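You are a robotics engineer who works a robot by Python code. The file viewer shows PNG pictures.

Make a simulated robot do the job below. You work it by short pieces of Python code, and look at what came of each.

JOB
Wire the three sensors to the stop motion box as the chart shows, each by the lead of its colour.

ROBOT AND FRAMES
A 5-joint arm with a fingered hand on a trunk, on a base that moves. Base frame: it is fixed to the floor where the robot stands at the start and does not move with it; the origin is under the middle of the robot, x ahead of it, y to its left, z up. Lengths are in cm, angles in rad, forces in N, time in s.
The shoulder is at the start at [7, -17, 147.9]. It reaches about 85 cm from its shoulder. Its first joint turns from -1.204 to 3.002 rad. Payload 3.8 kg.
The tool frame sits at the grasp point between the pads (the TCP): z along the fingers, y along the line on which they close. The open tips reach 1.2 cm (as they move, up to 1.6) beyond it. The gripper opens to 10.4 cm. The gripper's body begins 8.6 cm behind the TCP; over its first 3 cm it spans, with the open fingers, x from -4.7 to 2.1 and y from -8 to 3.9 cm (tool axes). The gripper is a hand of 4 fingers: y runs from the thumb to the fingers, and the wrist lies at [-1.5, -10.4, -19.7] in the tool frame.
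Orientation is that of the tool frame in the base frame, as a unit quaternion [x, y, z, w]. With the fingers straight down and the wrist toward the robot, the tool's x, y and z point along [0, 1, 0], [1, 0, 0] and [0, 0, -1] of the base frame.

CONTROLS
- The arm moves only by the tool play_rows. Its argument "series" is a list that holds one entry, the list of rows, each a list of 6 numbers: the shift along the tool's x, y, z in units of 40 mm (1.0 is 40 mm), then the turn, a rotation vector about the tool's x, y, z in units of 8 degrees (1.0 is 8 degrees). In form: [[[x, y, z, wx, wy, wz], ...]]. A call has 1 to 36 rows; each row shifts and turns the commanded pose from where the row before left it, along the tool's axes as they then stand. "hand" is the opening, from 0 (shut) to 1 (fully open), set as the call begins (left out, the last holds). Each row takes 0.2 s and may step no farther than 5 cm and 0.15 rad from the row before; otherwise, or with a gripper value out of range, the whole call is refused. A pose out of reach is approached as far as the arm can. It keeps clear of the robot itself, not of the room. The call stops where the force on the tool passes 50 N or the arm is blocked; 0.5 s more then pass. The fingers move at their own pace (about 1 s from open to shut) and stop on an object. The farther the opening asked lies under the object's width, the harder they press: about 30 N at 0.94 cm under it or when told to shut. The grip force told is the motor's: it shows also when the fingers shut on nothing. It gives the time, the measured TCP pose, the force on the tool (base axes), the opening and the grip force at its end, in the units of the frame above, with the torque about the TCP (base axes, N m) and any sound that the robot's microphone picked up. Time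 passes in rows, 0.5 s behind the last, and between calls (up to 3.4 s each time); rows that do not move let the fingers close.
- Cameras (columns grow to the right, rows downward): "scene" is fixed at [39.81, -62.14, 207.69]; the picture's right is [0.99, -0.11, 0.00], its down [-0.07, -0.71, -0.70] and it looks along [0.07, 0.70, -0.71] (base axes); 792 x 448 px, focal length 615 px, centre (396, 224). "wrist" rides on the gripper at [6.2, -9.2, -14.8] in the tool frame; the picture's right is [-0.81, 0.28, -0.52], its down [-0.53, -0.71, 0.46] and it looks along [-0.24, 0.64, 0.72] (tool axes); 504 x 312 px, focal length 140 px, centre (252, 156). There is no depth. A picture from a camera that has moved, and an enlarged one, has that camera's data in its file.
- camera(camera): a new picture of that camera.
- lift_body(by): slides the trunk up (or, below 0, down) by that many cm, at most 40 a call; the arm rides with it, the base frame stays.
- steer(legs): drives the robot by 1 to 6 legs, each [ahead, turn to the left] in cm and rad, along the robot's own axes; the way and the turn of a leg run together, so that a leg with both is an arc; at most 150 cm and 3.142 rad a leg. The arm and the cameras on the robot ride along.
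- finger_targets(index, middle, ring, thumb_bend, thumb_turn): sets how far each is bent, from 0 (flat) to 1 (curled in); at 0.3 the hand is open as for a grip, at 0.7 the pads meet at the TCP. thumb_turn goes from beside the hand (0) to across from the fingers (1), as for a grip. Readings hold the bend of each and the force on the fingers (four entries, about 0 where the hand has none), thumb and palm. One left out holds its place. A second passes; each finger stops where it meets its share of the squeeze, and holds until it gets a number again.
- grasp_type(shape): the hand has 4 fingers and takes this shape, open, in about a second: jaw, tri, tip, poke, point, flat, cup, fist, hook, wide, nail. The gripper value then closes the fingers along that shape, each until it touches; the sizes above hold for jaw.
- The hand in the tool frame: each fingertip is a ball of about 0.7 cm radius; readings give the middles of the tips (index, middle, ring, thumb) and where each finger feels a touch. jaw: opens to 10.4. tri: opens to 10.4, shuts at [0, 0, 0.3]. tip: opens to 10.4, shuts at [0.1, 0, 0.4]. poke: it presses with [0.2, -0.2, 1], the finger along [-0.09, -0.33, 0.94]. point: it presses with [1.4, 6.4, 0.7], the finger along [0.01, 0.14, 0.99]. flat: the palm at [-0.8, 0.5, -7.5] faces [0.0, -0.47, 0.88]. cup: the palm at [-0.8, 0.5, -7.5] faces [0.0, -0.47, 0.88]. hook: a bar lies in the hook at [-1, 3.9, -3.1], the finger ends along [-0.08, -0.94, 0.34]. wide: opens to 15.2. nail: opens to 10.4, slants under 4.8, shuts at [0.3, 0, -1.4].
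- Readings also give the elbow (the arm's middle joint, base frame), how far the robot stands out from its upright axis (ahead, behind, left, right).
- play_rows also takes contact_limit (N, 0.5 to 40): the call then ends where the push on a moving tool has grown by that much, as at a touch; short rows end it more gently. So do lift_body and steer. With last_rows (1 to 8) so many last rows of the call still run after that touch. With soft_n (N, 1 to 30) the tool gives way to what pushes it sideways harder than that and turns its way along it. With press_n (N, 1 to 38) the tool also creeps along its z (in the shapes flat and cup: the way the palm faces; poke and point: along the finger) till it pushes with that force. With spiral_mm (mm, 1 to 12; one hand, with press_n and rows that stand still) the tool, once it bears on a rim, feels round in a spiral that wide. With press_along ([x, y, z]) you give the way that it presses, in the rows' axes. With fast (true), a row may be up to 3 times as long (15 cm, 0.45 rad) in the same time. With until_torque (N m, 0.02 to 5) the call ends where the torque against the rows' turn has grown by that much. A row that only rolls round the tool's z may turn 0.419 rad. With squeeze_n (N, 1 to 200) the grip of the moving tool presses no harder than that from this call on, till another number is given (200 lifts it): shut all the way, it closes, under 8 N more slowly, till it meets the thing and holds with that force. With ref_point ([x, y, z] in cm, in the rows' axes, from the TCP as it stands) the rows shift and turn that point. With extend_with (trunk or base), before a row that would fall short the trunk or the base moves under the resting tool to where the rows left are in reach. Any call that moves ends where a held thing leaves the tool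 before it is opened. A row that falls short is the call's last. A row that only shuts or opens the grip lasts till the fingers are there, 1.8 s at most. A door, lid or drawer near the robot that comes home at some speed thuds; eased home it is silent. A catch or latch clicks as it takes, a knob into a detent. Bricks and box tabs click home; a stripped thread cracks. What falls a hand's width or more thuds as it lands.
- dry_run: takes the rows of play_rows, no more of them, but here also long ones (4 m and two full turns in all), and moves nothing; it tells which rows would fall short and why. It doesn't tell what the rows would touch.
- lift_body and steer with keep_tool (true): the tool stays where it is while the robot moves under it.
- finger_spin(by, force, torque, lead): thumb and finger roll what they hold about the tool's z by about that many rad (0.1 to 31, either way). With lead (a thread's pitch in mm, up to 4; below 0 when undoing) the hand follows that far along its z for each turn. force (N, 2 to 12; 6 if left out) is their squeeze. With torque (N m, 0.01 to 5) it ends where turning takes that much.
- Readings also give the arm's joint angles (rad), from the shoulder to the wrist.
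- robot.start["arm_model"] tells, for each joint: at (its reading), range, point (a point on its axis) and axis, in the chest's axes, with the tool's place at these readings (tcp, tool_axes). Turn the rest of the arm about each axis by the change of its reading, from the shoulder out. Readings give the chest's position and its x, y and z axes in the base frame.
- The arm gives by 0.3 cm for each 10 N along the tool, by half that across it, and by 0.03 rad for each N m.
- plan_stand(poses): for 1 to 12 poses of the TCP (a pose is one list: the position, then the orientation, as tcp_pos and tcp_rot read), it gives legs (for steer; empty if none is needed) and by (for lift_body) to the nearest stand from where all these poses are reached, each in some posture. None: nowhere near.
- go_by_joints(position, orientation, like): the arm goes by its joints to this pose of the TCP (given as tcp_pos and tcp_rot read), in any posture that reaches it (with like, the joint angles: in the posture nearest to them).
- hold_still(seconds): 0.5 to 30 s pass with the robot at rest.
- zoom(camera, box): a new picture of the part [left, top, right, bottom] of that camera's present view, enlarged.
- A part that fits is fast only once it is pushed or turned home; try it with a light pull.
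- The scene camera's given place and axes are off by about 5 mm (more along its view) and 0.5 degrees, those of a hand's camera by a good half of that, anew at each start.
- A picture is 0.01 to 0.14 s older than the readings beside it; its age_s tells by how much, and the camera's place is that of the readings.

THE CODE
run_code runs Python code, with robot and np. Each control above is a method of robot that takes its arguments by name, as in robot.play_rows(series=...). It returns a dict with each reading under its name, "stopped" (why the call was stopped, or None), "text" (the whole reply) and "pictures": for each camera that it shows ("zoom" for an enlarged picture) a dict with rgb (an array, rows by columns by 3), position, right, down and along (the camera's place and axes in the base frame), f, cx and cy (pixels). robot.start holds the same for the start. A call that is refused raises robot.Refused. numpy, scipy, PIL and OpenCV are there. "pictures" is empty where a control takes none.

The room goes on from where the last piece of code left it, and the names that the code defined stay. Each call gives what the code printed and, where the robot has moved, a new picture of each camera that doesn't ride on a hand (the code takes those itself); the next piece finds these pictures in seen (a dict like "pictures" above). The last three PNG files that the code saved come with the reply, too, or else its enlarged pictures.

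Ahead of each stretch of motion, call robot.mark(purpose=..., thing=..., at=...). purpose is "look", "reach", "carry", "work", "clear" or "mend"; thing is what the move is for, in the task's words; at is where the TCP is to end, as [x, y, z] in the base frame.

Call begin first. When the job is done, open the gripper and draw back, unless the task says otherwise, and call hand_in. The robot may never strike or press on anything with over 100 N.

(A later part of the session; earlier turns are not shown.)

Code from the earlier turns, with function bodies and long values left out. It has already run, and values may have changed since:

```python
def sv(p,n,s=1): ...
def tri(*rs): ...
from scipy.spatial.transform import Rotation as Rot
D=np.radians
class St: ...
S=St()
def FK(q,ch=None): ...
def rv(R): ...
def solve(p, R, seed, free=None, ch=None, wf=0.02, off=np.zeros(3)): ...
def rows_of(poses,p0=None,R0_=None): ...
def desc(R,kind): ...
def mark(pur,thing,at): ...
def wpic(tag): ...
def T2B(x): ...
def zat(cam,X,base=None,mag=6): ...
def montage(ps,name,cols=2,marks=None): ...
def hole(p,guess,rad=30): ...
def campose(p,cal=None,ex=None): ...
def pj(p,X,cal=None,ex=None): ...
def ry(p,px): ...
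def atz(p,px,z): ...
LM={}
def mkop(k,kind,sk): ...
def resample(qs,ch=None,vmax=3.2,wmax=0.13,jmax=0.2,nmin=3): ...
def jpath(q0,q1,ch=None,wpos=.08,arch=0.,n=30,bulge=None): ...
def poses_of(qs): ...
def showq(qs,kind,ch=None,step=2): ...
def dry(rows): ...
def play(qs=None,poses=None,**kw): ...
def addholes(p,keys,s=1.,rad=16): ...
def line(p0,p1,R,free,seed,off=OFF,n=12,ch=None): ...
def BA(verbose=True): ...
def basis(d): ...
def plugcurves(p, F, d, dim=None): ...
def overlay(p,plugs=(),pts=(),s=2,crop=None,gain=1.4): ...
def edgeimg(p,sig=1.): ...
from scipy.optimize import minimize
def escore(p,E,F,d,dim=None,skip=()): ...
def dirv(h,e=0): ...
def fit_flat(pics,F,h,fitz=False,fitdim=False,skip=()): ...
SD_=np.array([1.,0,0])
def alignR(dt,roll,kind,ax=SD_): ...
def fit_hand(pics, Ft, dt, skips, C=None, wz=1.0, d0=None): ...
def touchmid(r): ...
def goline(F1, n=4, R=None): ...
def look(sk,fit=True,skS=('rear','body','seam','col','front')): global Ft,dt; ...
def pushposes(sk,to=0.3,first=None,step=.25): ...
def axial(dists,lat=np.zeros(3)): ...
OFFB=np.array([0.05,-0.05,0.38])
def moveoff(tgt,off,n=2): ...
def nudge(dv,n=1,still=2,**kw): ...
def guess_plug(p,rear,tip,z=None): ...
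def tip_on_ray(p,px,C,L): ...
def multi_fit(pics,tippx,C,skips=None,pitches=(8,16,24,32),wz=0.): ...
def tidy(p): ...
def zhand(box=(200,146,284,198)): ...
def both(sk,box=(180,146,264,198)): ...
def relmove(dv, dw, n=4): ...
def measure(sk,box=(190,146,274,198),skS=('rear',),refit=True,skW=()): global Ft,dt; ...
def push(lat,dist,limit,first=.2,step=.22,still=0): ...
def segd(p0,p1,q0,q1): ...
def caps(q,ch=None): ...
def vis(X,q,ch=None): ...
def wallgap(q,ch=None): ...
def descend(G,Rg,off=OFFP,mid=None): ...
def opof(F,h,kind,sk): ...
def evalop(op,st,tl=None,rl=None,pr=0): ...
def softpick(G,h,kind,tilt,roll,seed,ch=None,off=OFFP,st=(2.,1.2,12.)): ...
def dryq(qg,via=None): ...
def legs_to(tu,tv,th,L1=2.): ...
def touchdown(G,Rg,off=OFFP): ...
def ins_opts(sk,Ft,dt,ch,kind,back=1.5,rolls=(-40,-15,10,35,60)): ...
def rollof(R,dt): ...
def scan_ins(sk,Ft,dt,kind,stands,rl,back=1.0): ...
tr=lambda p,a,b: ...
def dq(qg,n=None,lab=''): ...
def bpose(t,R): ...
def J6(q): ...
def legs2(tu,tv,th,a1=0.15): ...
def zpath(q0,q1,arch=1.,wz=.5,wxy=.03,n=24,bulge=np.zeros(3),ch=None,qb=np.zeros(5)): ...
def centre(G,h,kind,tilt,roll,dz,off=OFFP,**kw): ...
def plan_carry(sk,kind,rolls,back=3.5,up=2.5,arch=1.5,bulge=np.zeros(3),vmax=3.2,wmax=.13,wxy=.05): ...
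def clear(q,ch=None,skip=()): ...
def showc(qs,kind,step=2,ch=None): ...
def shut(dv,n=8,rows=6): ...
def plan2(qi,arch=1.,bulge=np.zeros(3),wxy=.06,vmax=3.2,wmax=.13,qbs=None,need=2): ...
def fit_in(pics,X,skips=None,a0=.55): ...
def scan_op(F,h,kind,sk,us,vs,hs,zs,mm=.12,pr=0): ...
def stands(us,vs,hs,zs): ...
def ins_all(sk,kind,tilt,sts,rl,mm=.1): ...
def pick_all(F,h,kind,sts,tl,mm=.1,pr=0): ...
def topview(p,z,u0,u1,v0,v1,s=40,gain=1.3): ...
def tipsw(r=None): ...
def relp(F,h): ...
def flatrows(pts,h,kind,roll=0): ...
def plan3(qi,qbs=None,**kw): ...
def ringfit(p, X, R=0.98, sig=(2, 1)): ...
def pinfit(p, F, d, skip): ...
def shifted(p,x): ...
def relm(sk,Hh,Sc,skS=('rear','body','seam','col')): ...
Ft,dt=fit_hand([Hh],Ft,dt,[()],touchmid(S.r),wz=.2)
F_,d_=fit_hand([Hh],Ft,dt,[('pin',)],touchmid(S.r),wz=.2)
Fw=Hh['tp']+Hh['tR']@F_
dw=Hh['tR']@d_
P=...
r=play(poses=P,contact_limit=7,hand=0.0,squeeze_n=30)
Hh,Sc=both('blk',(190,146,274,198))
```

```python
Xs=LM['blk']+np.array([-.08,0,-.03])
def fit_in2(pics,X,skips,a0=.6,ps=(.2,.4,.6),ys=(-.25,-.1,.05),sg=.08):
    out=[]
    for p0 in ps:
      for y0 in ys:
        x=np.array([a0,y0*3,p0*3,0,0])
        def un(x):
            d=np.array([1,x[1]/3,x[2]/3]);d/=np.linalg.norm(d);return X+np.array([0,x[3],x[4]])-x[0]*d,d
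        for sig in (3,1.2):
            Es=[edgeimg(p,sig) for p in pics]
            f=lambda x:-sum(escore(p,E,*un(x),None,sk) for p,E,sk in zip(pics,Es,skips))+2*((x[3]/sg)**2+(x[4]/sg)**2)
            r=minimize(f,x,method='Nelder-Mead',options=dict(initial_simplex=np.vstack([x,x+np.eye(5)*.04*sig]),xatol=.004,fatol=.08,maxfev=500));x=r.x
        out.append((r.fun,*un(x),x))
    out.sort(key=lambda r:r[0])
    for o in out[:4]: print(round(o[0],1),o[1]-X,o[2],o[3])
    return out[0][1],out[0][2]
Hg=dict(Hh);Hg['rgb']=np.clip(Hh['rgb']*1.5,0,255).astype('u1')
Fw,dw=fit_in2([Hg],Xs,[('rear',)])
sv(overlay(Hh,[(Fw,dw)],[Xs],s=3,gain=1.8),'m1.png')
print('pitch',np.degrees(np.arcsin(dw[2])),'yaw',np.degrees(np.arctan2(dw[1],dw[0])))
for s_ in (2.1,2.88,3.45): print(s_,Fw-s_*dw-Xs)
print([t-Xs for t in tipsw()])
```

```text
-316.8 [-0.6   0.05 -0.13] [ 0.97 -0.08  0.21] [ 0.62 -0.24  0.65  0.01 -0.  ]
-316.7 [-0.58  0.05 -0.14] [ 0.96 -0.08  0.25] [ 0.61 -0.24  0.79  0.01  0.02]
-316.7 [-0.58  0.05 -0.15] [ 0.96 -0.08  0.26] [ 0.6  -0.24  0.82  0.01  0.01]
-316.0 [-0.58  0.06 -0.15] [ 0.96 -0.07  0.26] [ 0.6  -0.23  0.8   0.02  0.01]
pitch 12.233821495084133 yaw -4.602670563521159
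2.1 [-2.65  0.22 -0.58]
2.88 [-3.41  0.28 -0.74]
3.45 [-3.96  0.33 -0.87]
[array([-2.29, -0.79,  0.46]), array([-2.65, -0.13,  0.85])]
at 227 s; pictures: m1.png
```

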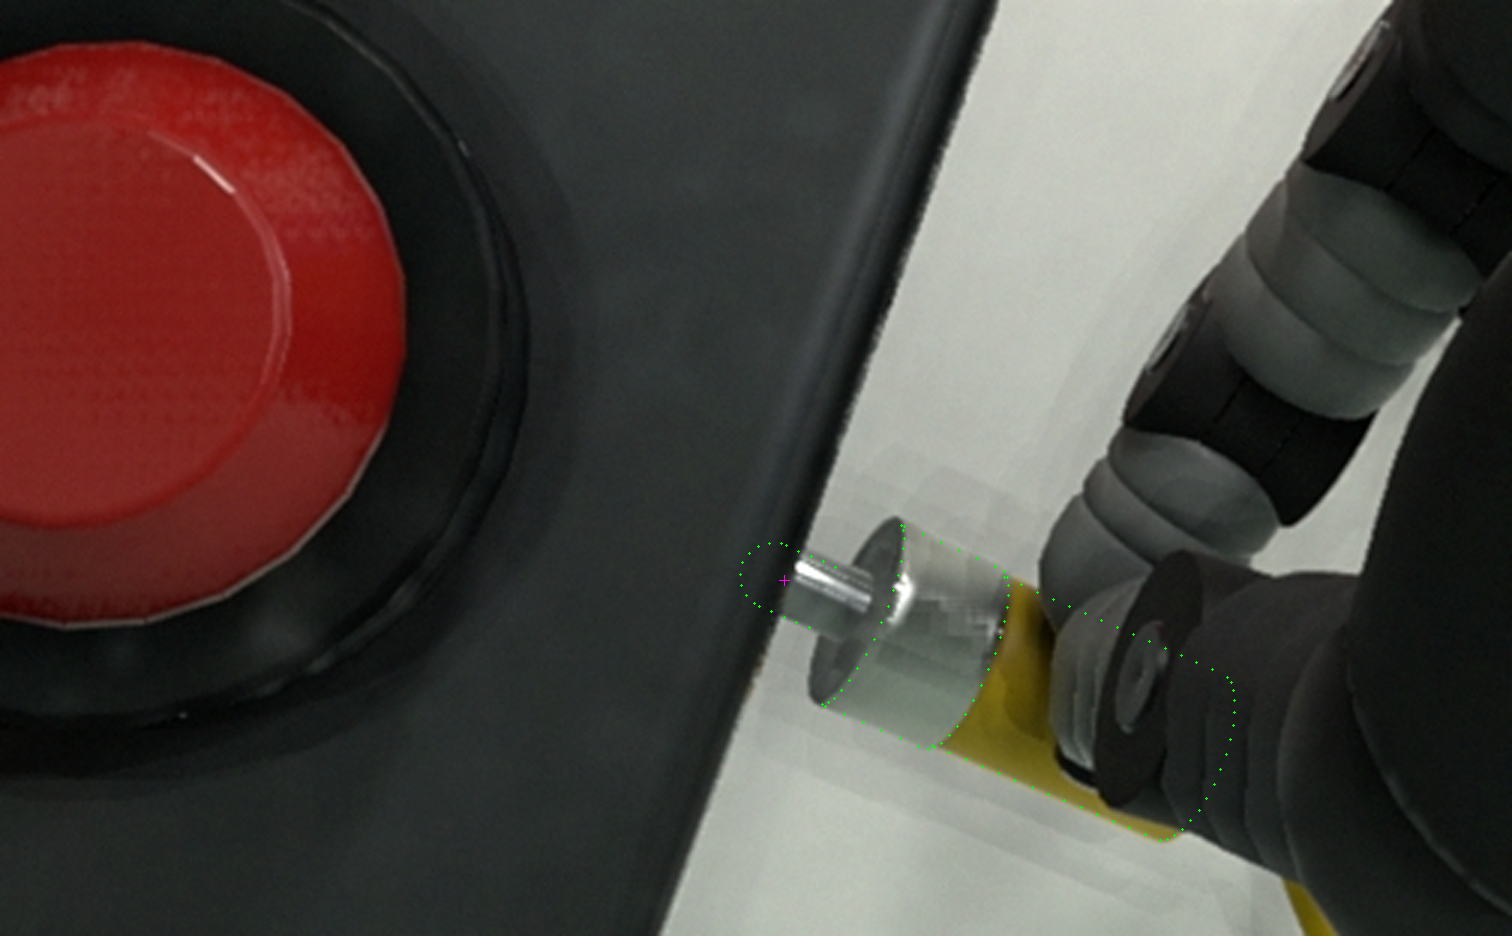

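```python
mark('mend','yellow plug hanging in the creel eye socket',Xs+np.array([-4,.2,-.7]))
Fw=Xs+np.array([-.58,.05,-.15]);dw=np.array([.962,-.08,.26])
tgt=Fw-3.42*dw
dt=np.array([np.cos(D(19)),-.01,np.sin(D(19))]);dt/=np.linalg.norm(dt)
def moveal(tgt,off,n=3):
    p0=S.p+S.R@off;q=S.q;P=[];c=np.cross(S.R@dt,SD_)
    for s in np.linspace(0,1,n+1)[1:]:
        q,e=solve(p0+(tgt-p0)*s,Rot.from_rotvec(c*s).as_matrix()@S.R,q,free=dt,off=off);P.append(FK(q)[:2])
    print(q,e,clear(q),rollof(P[-1][1],dt));return P
P=[(S.p,S.R)]*2+moveal(tgt,OFFB,3)
r=play(poses=P,hand=0.25)
print([t-Xs for t in tipsw()],r.get('touch'))
Hh,Sc=both('blk',(190,146,274,198))
Hg=dict(Hh);Hg['rgb']=np.clip(Hh['rgb']*1.3,0,255).astype('u1')
Fw,dw=fit_in2([Hg],Xs,[()],ps=(.15,.3),ys=(-.1,))
sv(overlay(Hh,[(Fw,dw)],[Xs],s=3,gain=1.6),'m1.png');sv(overlay(Sc,[(Fw,dw)],s=3,crop=(Fw,700,500)),'m2.png')
```

```text
[ 0.82  0.42  0.96 -1.75  2.55] 0.0008389592239996084 (('thumb', 'blk'), 3.5) 30.468388059392044
t 230.1 stop: None | p [71.37 54.55 89.89] q [ 0.82  0.42  0.96 -1.75  2.56] chest [  2.67  19.58 125.64] 62.7 | F [ 0.7  -0.11 -0.1 ] gap 2.57 grip 0.0 [0.0, 0.1, 0.0, 0.0, 0.0, 0.0]
    ["joints allow a turn about the tool's z of: [0.0, 0.0]"]
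   err [-0.16  0.2  -0.34] [-0.1  -0.12  0.03]
[array([-4.12, -1.24, -2.48]), array([-4.04,  2.23, -0.28])] None
-393.5 [-0.77  0.14 -0.09] [ 1.   -0.05  0.02] [ 0.77 -0.15  0.05  0.1  -0.08]
-383.1 [-0.77  0.09 -0.06] [ 1.   -0.07  0.02] [ 0.77 -0.22  0.07  0.03 -0.04]
at 230 s; pictures: scene, m1.png, m2.png
```

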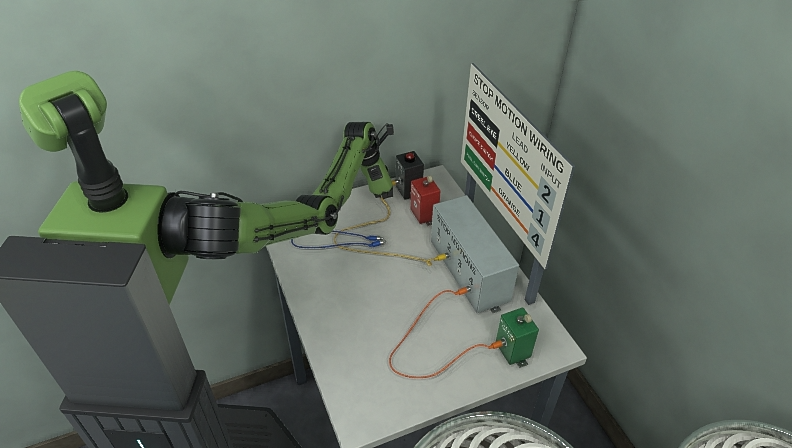

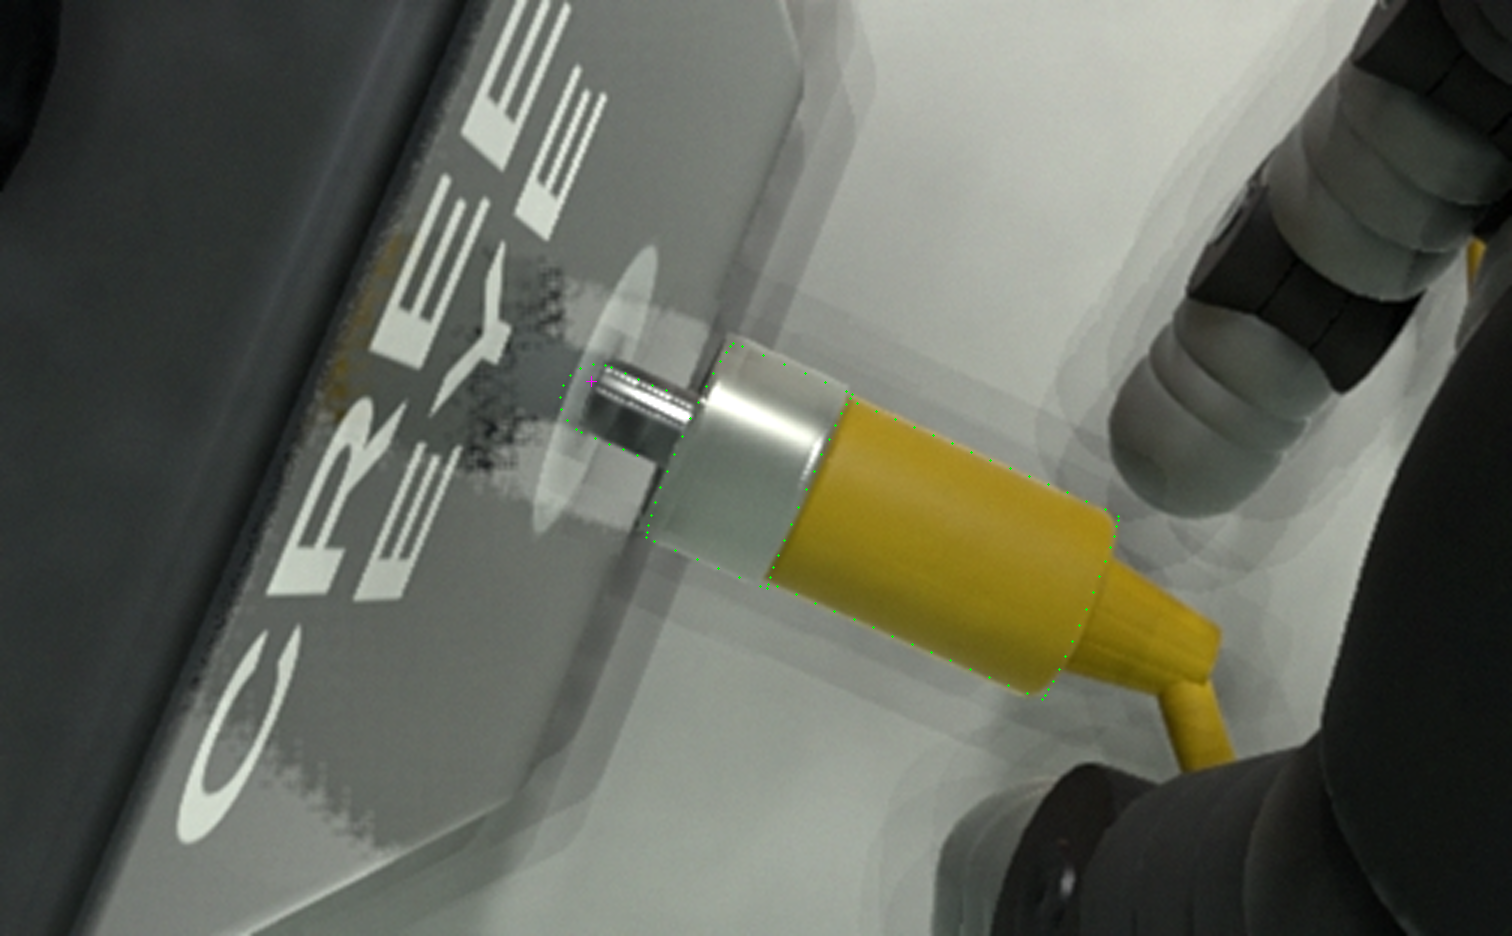

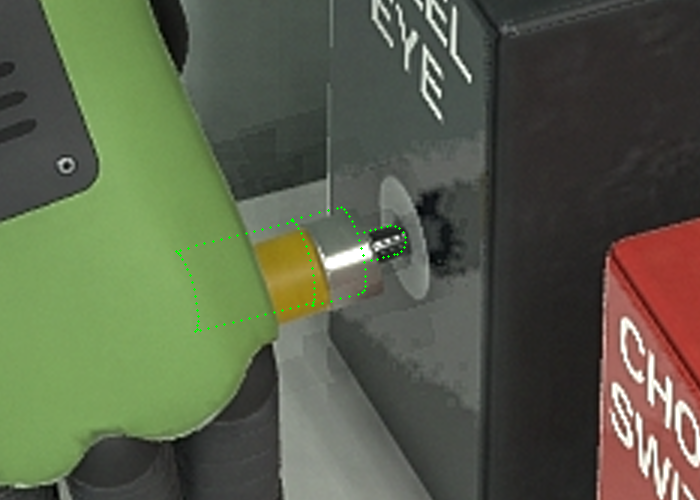

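```python
ch_,xh=ringfit(Hg,Xs);cs_,xs=ringfit(Sc,Xs);print(xh,xs)
Hs=shifted(Hg,xh[:2]);Ss=shifted(Sc,xs[:2])
Fw,dw=fit_in2([Hs,Ss],Xs,[('pin',),('pin','rear')],ps=(.03,.12,.22),ys=(-.07,),a0=.65,sg=.05)
sv(overlay(Hs,[(Fw,dw)],[Xs],s=2,gain=1.2),'m1.png');sv(overlay(Ss,[(Fw,dw)],[Xs],s=4,crop=(Fw,900,600)),'m2.png')
X3,e=tri(ry(Hg,ch_),ry(Sc,cs_));print('socket',X3-Xs,e)
B=Fw-3.42*dw;print('boot',B-Xs,'tips mid',sum(tipsw())/2-Xs,'boot in tool',S.R.T@(B-S.p))
# where the wrist camera alone puts the boot, along its ray
print('wrist shift in cm',atz(Hg,ch_,Xs[2])-Xs)
```

```text
[1.74 2.62 1.04] [ 2.49 -0.7   1.03]
-563.5 [-0.67  0.04 -0.12] [ 0.99 -0.07  0.11] [ 0.67 -0.22  0.33 -0.01 -0.04]
-562.4 [-0.66  0.04 -0.11] [ 0.99 -0.07  0.12] [ 0.67 -0.23  0.36 -0.01 -0.03]
-561.3 [-0.67  0.03 -0.11] [ 0.99 -0.08  0.13] [ 0.67 -0.24  0.39 -0.02 -0.02]
socket [ 0.04  0.01 -0.01] [0.09, 0.09]
boot [-4.06  0.3  -0.49] tips mid [-4.08  0.49 -1.38] boot in tool [ 0.31 -0.31 -0.46]
wrist shift in cm [-0.05  0.04  0.  ]
at 230 s; pictures: m1.png, m2.png
```

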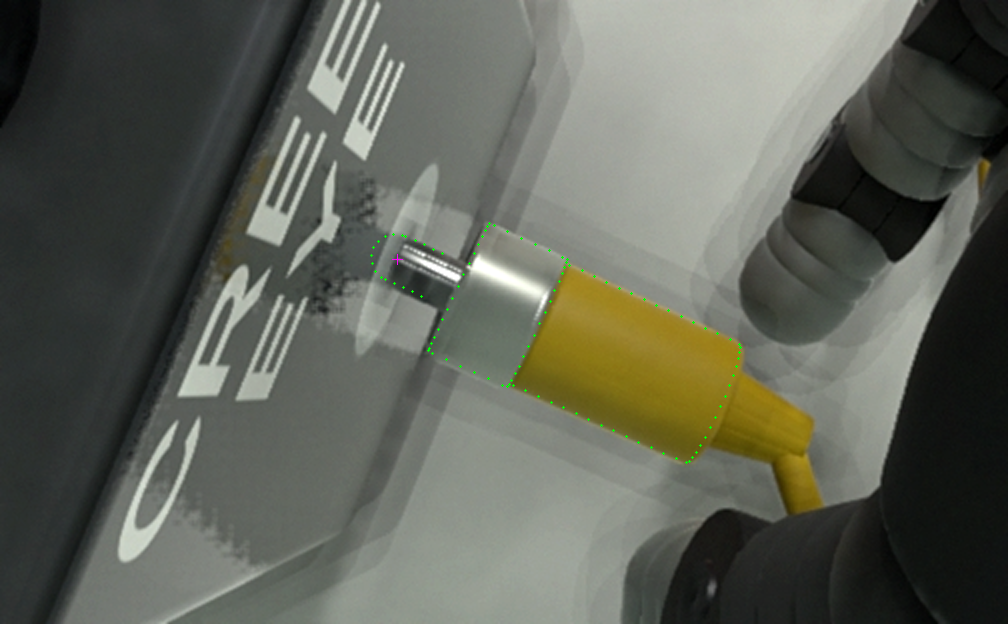

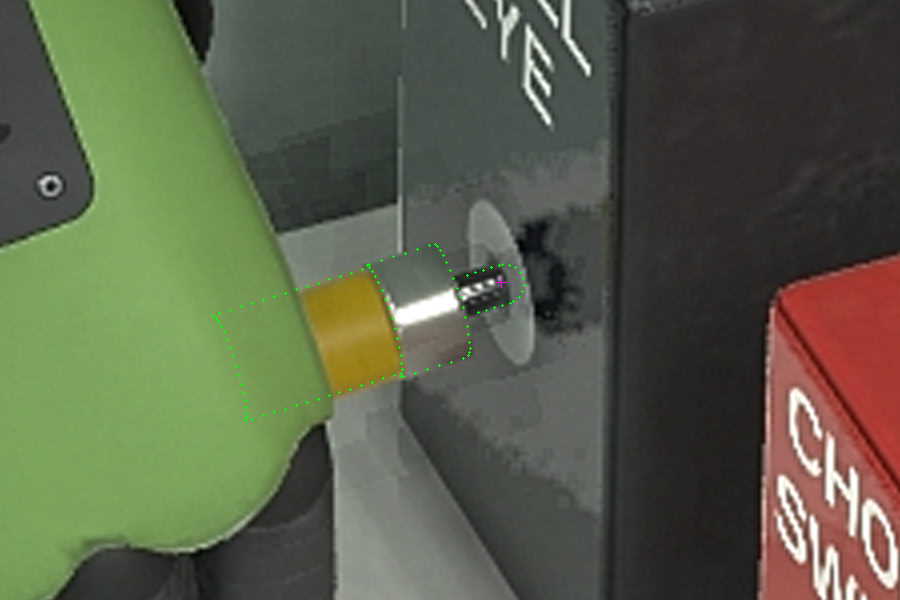

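```python
tg=Xs+np.array([-4.06,.38,-.55])
dv=tg-sum(tipsw())/2
r=play(poses=moveoff(S.p+S.R@OFFB+dv,OFFB,2))
dv=tg-sum(tipsw())/2;print('left',dv,S.R.T@dv)
r=shut(dv,12,5)
print([t-Xs for t in tipsw()])
Hh,Sc=both('blk',(190,146,274,198))
def infit(sk,Xs,Hh,Sc,a0=.6,skS=('pin','rear'),skW=('pin',)):
    Hg=dict(Hh);Hg['rgb']=np.clip(Hh['rgb']*1.3,0,255).astype('u1')
    ch_,xh=ringfit(Hg,Xs);cs_,xs=ringfit(Sc,Xs);print('ring',xh,xs)
    Hs=shifted(Hg,xh[:2]);Ss=shifted(Sc,xs[:2])
    Fw,dw=fit_in2([Hs,Ss],Xs,[skW,skS],ps=(0,.12),ys=(-.05,.05),a0=a0,sg=.05)
    sv(overlay(Hs,[(Fw,dw)],[Xs],s=2,gain=1.2),'m1.png');sv(overlay(Ss,[(Fw,dw)],[Xs],s=4,crop=(Fw,900,600)),'m2.png');return Fw,dw
Fw,dw=infit('blk',Xs,Hh,Sc)
```

```text
t 230.8 stop: None | p [71.46 54.45 90.67] q [ 0.83  0.42  0.97 -1.76  2.55] chest [  2.68  19.59 125.63] 62.7 | F [-0.21 -0.35 -0.5 ] gap 2.57 grip 0.0 [0.0, 0.1, 0.0, 0.0, 0.1, 0.0]
    ["joints allow a turn about the tool's z of: [0.0, 0.0]"]
   err [ 0.08  0.01 -0.05] [ 0.04 -0.08  0.16]
left [-0.08 -0.01  0.05] [-0.06 -0.01 -0.07]
t 232.3 stop: None | p [71.41 54.46 90.74] q [ 0.83  0.42  0.98 -1.77  2.55] chest [  2.66  19.6  125.63] 62.7 | F [-0.75  0.96 -0.4 ] gap 0.1 grip 6.7 [6.2, 0.1, 0.0, 0.0, 3.5, 0.0]
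    ['mean force: [-0.1, -0.12, 0.59]', 'touch: [[0.19, 0.69, 0.41], -, -, [0.23, -0.16, 0.4]]', "joints allow a turn about the tool's z of: [0.0, 0.0]"]
   err [0.03 0.03 0.02] [ 0.05 -0.28 -0.1 ]
[0.16, 1.04, 0.31] [-0.06, -0.84, 0.39] [[0.19, 0.69, 0.41], None, None, [0.23, -0.16, 0.4]]
[array([-3.92, -0.56, -1.  ]), array([-4.07,  1.14, -0.17])]
ring [-0.84 -0.    1.04] [ 2.4  -0.62  1.04]
-573.8 [-0.66  0.05 -0.15] [ 0.99 -0.03  0.15] [ 0.67 -0.08  0.46  0.03 -0.05]
-573.5 [-0.66  0.05 -0.15] [ 0.99 -0.02  0.16] [ 0.67 -0.07  0.48  0.03 -0.05]
-573.3 [-0.66  0.05 -0.15] [ 0.99 -0.02  0.16] [ 0.67 -0.07  0.48  0.03 -0.04]
-572.6 [-0.67  0.05 -0.17] [ 0.99 -0.03  0.14] [ 0.67 -0.08  0.41  0.03 -0.08]
at 232 s; pictures: scene, m1.png, m2.png
```

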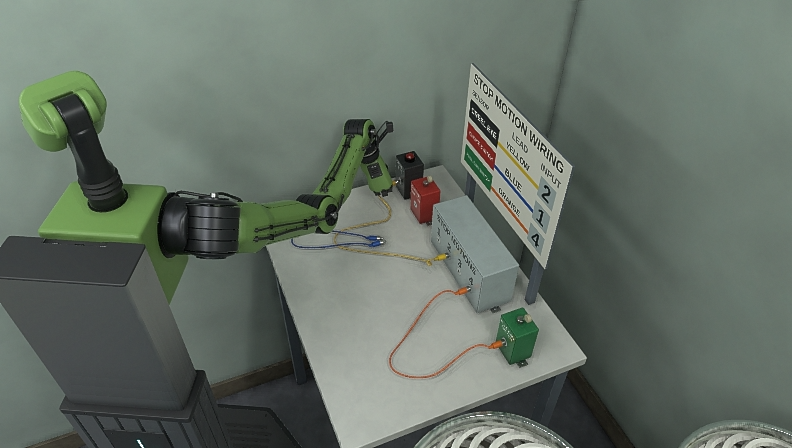

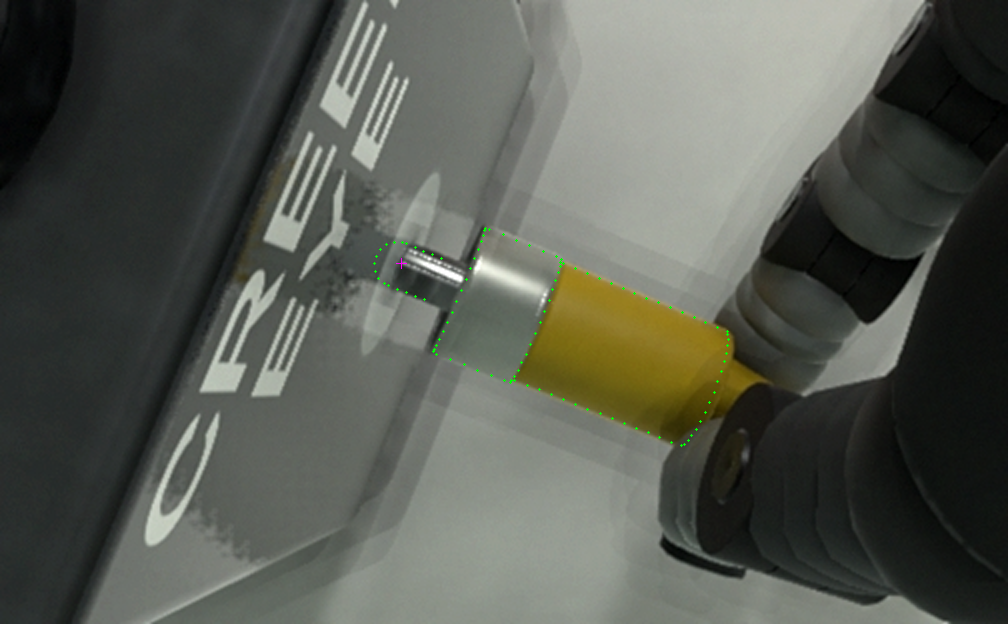

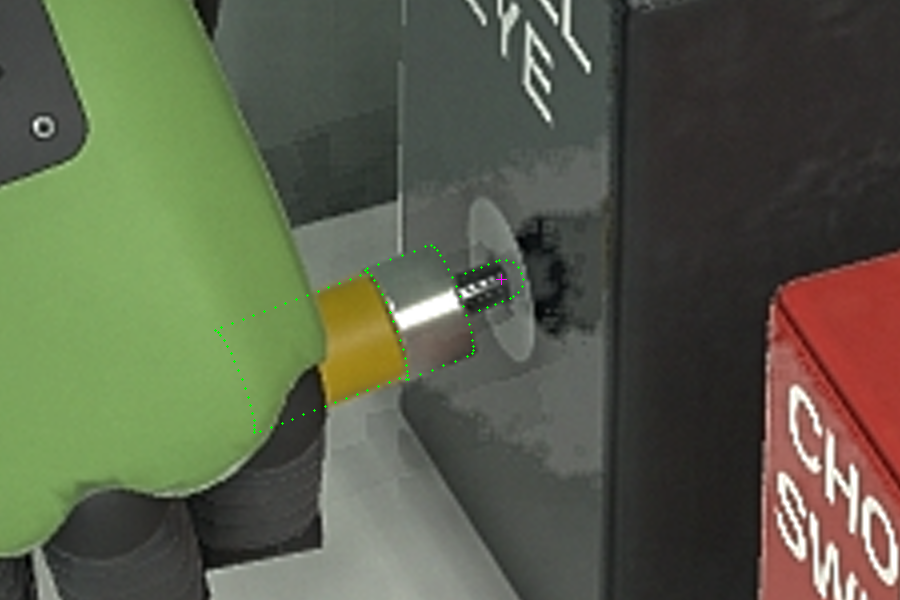

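```python
Ft=S.R.T@(Fw-S.p)
mark('work','yellow plug into the creel eye sensor',S.p+np.array([.8,0,.7]))
r=play(poses=moveoff(S.p+S.R@OFFB+np.array([.12,-.03,.66]),OFFB,2),contact_limit=6)
print([t-Xs for t in tipsw()],r.get('touch'))
Hh,Sc=both('blk',(190,146,274,198));Fw,dw=infit('blk',Xs,Hh,Sc)
```

```text
t 233.3 stop: None | p [71.32 54.34 91.4 ] q [ 0.83  0.42  0.99 -1.79  2.55] chest [  2.63  19.59 125.63] 62.7 | F [-4.17 -0.29 -2.7 ] gap 0.11 grip 11.0 [9.1, 0.0, 0.0, 0.0, 4.1, 0.0]
    ['touch: [[0.21, 0.68, 0.47], -, -, [-0.03, -0.16, 0.32]]', "joints allow a turn about the tool's z of: [0.0, 0.0]"]
   err [-0.21 -0.09 -0.  ] [ 0.03  0.17 -0.13]
[array([-4.09, -0.58, -0.4 ]), array([-4.2 ,  0.87,  0.51])] [[0.21, 0.68, 0.47], None, None, [-0.03, -0.16, 0.32]]
ring [-2.52  1.4   1.03] [ 2.38 -0.68  1.04]
-578.6 [-0.63  0.02 -0.  ] [ 1.   -0.    0.03] [ 0.63 -0.01  0.08  0.02  0.01]
-577.1 [-0.63  0.    0.  ] [ 1.   -0.01  0.01] [ 0.63 -0.04  0.04 -0.    0.01]
-577.1 [-0.63  0.    0.  ] [ 1.   -0.01  0.02] [ 0.63 -0.04  0.05 -0.    0.01]
-577.1 [-0.63  0.    0.  ] [ 1.   -0.01  0.01] [ 0.63 -0.04  0.04 -0.    0.01]
at 233 s; pictures: scene, m1.png, m2.png
```

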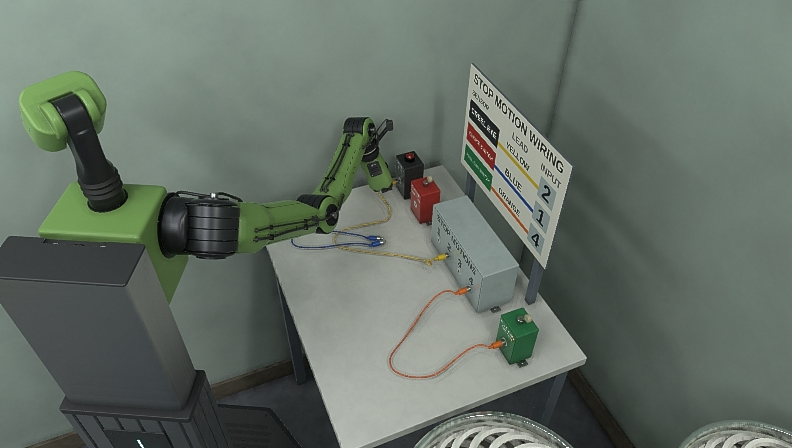

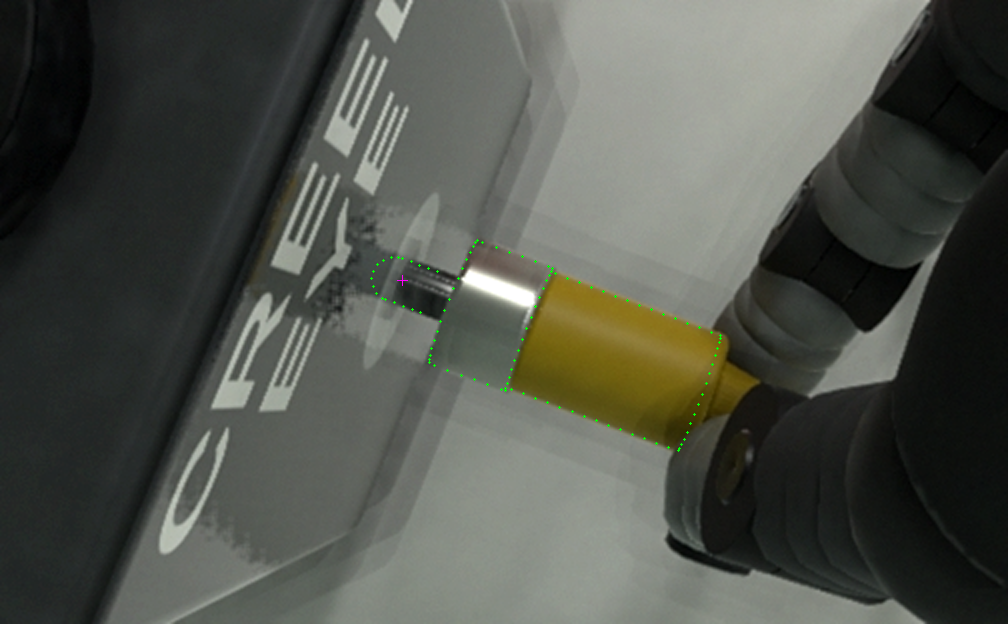

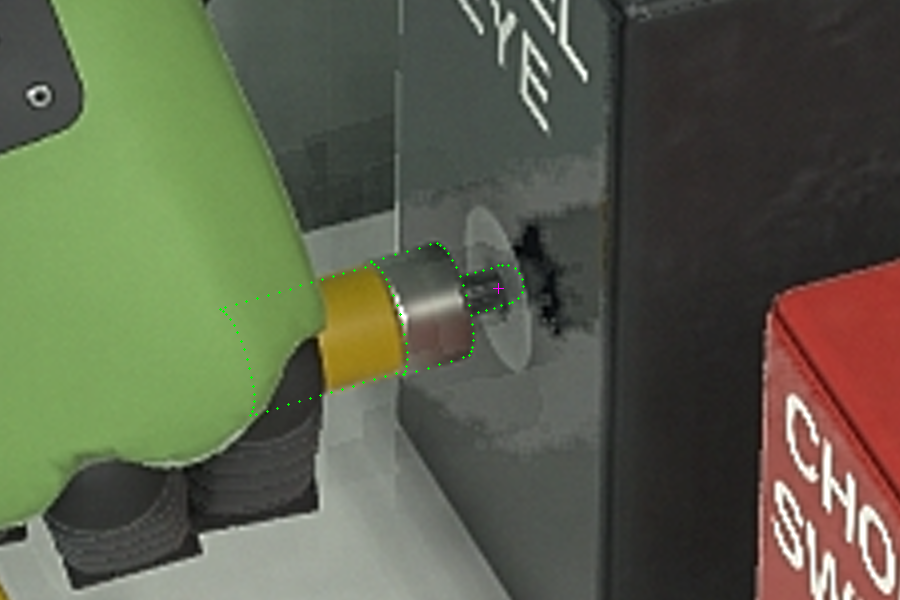

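```python
Ft=S.R.T@(Fw-S.p)
P=[]
for s,k in ((.2,.5),(.45,1),(.7,1),(.95,1),(1.2,1),(1.45,1)): P+=axial([s],lat=np.array([0,.2,.04])*k)
r=play(poses=P,contact_limit=13,hand=0.0,squeeze_n=30)
print([t-Xs for t in tipsw()],r.get('touch'))
Hh,Sc=both('blk',(190,146,274,198));Fw,dw=infit('blk',Xs,Hh,Sc,a0=.2)
```

```text
t 235.3 stop: stopped in row 6: the force on the tool changed by as much as was asked; the commanded pose now lies on the row's line, as far along as the tool got | p [71.99 54.59 91.38] q [ 0.86  0.43  0.93 -1.76  2.54] chest [  2.45  19.48 125.6 ] 62.7 | F [-8.59 -1.77 -0.5 ] gap 0.01 grip 30.3 [28.4, 0.1, 0.0, 0.0, 20.4, 0.1]
    ['touch: [[0.12, 0.91, 0.49], -, -, [-0.01, 0.21, 0.31]]', "joints allow a turn about the tool's z of: [0.0, 0.0]", 'heard: snap', "stopped in row 6: the force on the tool changed by as much as was asked; the commanded pose now lies on the row's line, as far along as the tool got"]
   err [-0.79  0.05 -0.06] [-0.23 -0.08  0.24]
[array([-3.44, -0.52, -0.6 ]), array([-3.55,  0.72,  0.36])] [[0.12, 0.91, 0.49], None, None, [-0.01, 0.21, 0.31]]
ring [ 3.46 -0.33  1.04] [-9.85  3.15  0.16]
-538.7 [-0.13  0.01 -0.01] [ 1.    0.   -0.09] [ 0.14  0.01 -0.28  0.01 -0.02]
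-538.0 [-0.13  0.01 -0.01] [ 1.    0.   -0.08] [ 0.13  0.   -0.24  0.01 -0.02]
-514.7 [-0.34  0.   -0.01] [0.99 0.   0.12] [0.34 0.01 0.36 0.01 0.03]
-514.7 [-0.34  0.   -0.01] [0.99 0.   0.12] [0.34 0.01 0.35 0.   0.03]
at 235 s; pictures: scene, m1.png, m2.png
```

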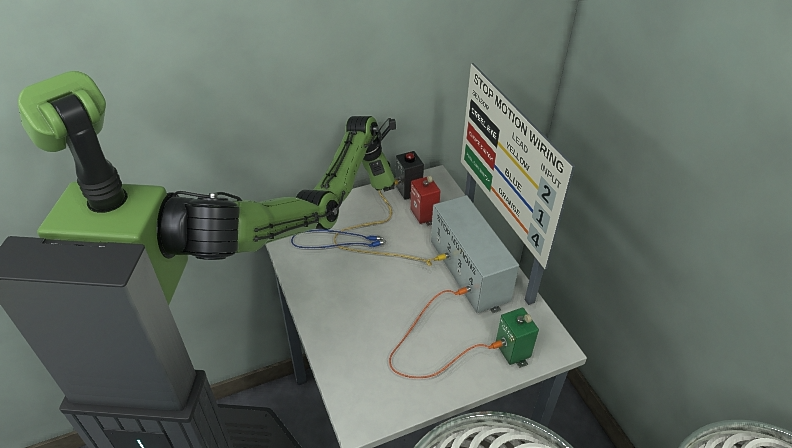

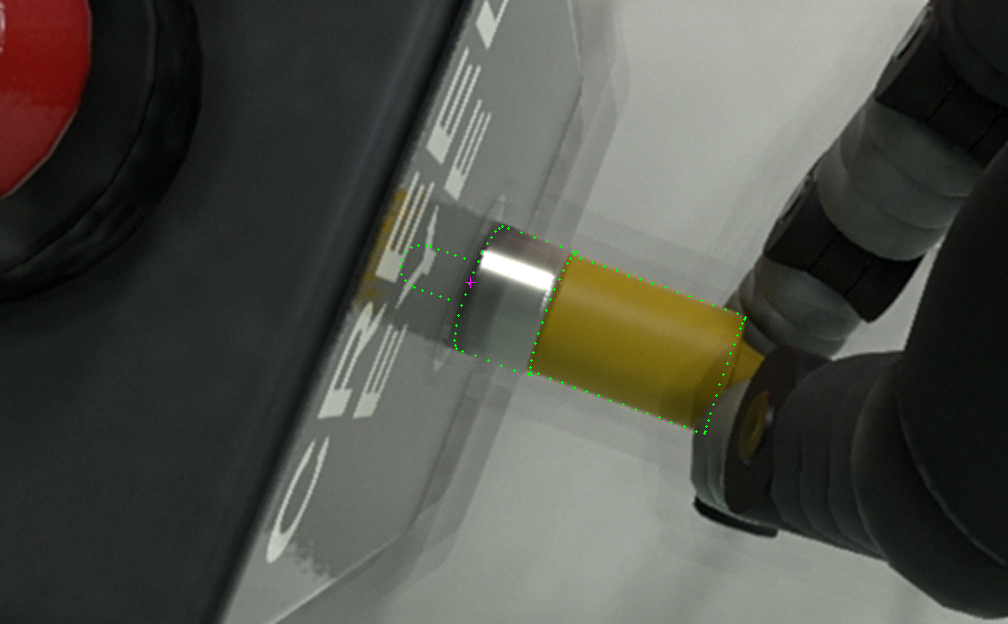

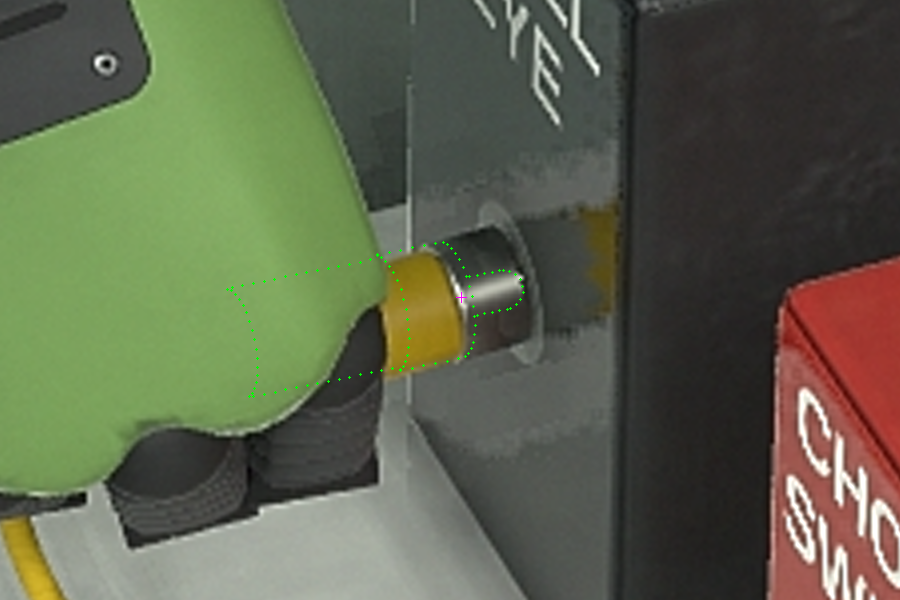

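```python
r=nudge([-.85,-.1,0],n=2,still=2)
Hh,Sc=both('blk',(190,146,274,198));sv(overlay(Hh,s=2),'m1.png')
Sb=zat('scene',np.array([57,41,87]),mag=6);sv(overlay(Sb,s=2),'m2.png');sv(topview(Sb,86.8,46,70,31,53,s=45),'m3.png')
```

```text
t 236.4 stop: None | p [71.78 54.33 91.54] q [ 0.83  0.43  1.   -1.78  2.55] chest [  2.78  19.51 125.67] 62.7 | F [ 6.53  0.83 -0.9 ] gap 0.01 grip 30.2 [25.8, 0.1, 0.0, 0.1, 20.3, 0.1]
    ['mean force: [5.14, 2.19, -0.6]', 'touch: [[0.06, 0.93, 0.55], -, -, [0.15, 0.05, 0.3]]', "joints allow a turn about the tool's z of: [0.0, 0.0]"]
   err [ 0.64 -0.16  0.16] [ 0.4   0.3  -0.59]
   MEAN F [ 5.56  0.59 -0.6 ]
   moment [-0.01  0.01 -0.04] [0.14, 1.26, 0.51] [-0.1, -0.33, 0.18]
at 236 s; pictures: scene, m1.png, m2.png, m3.png
```

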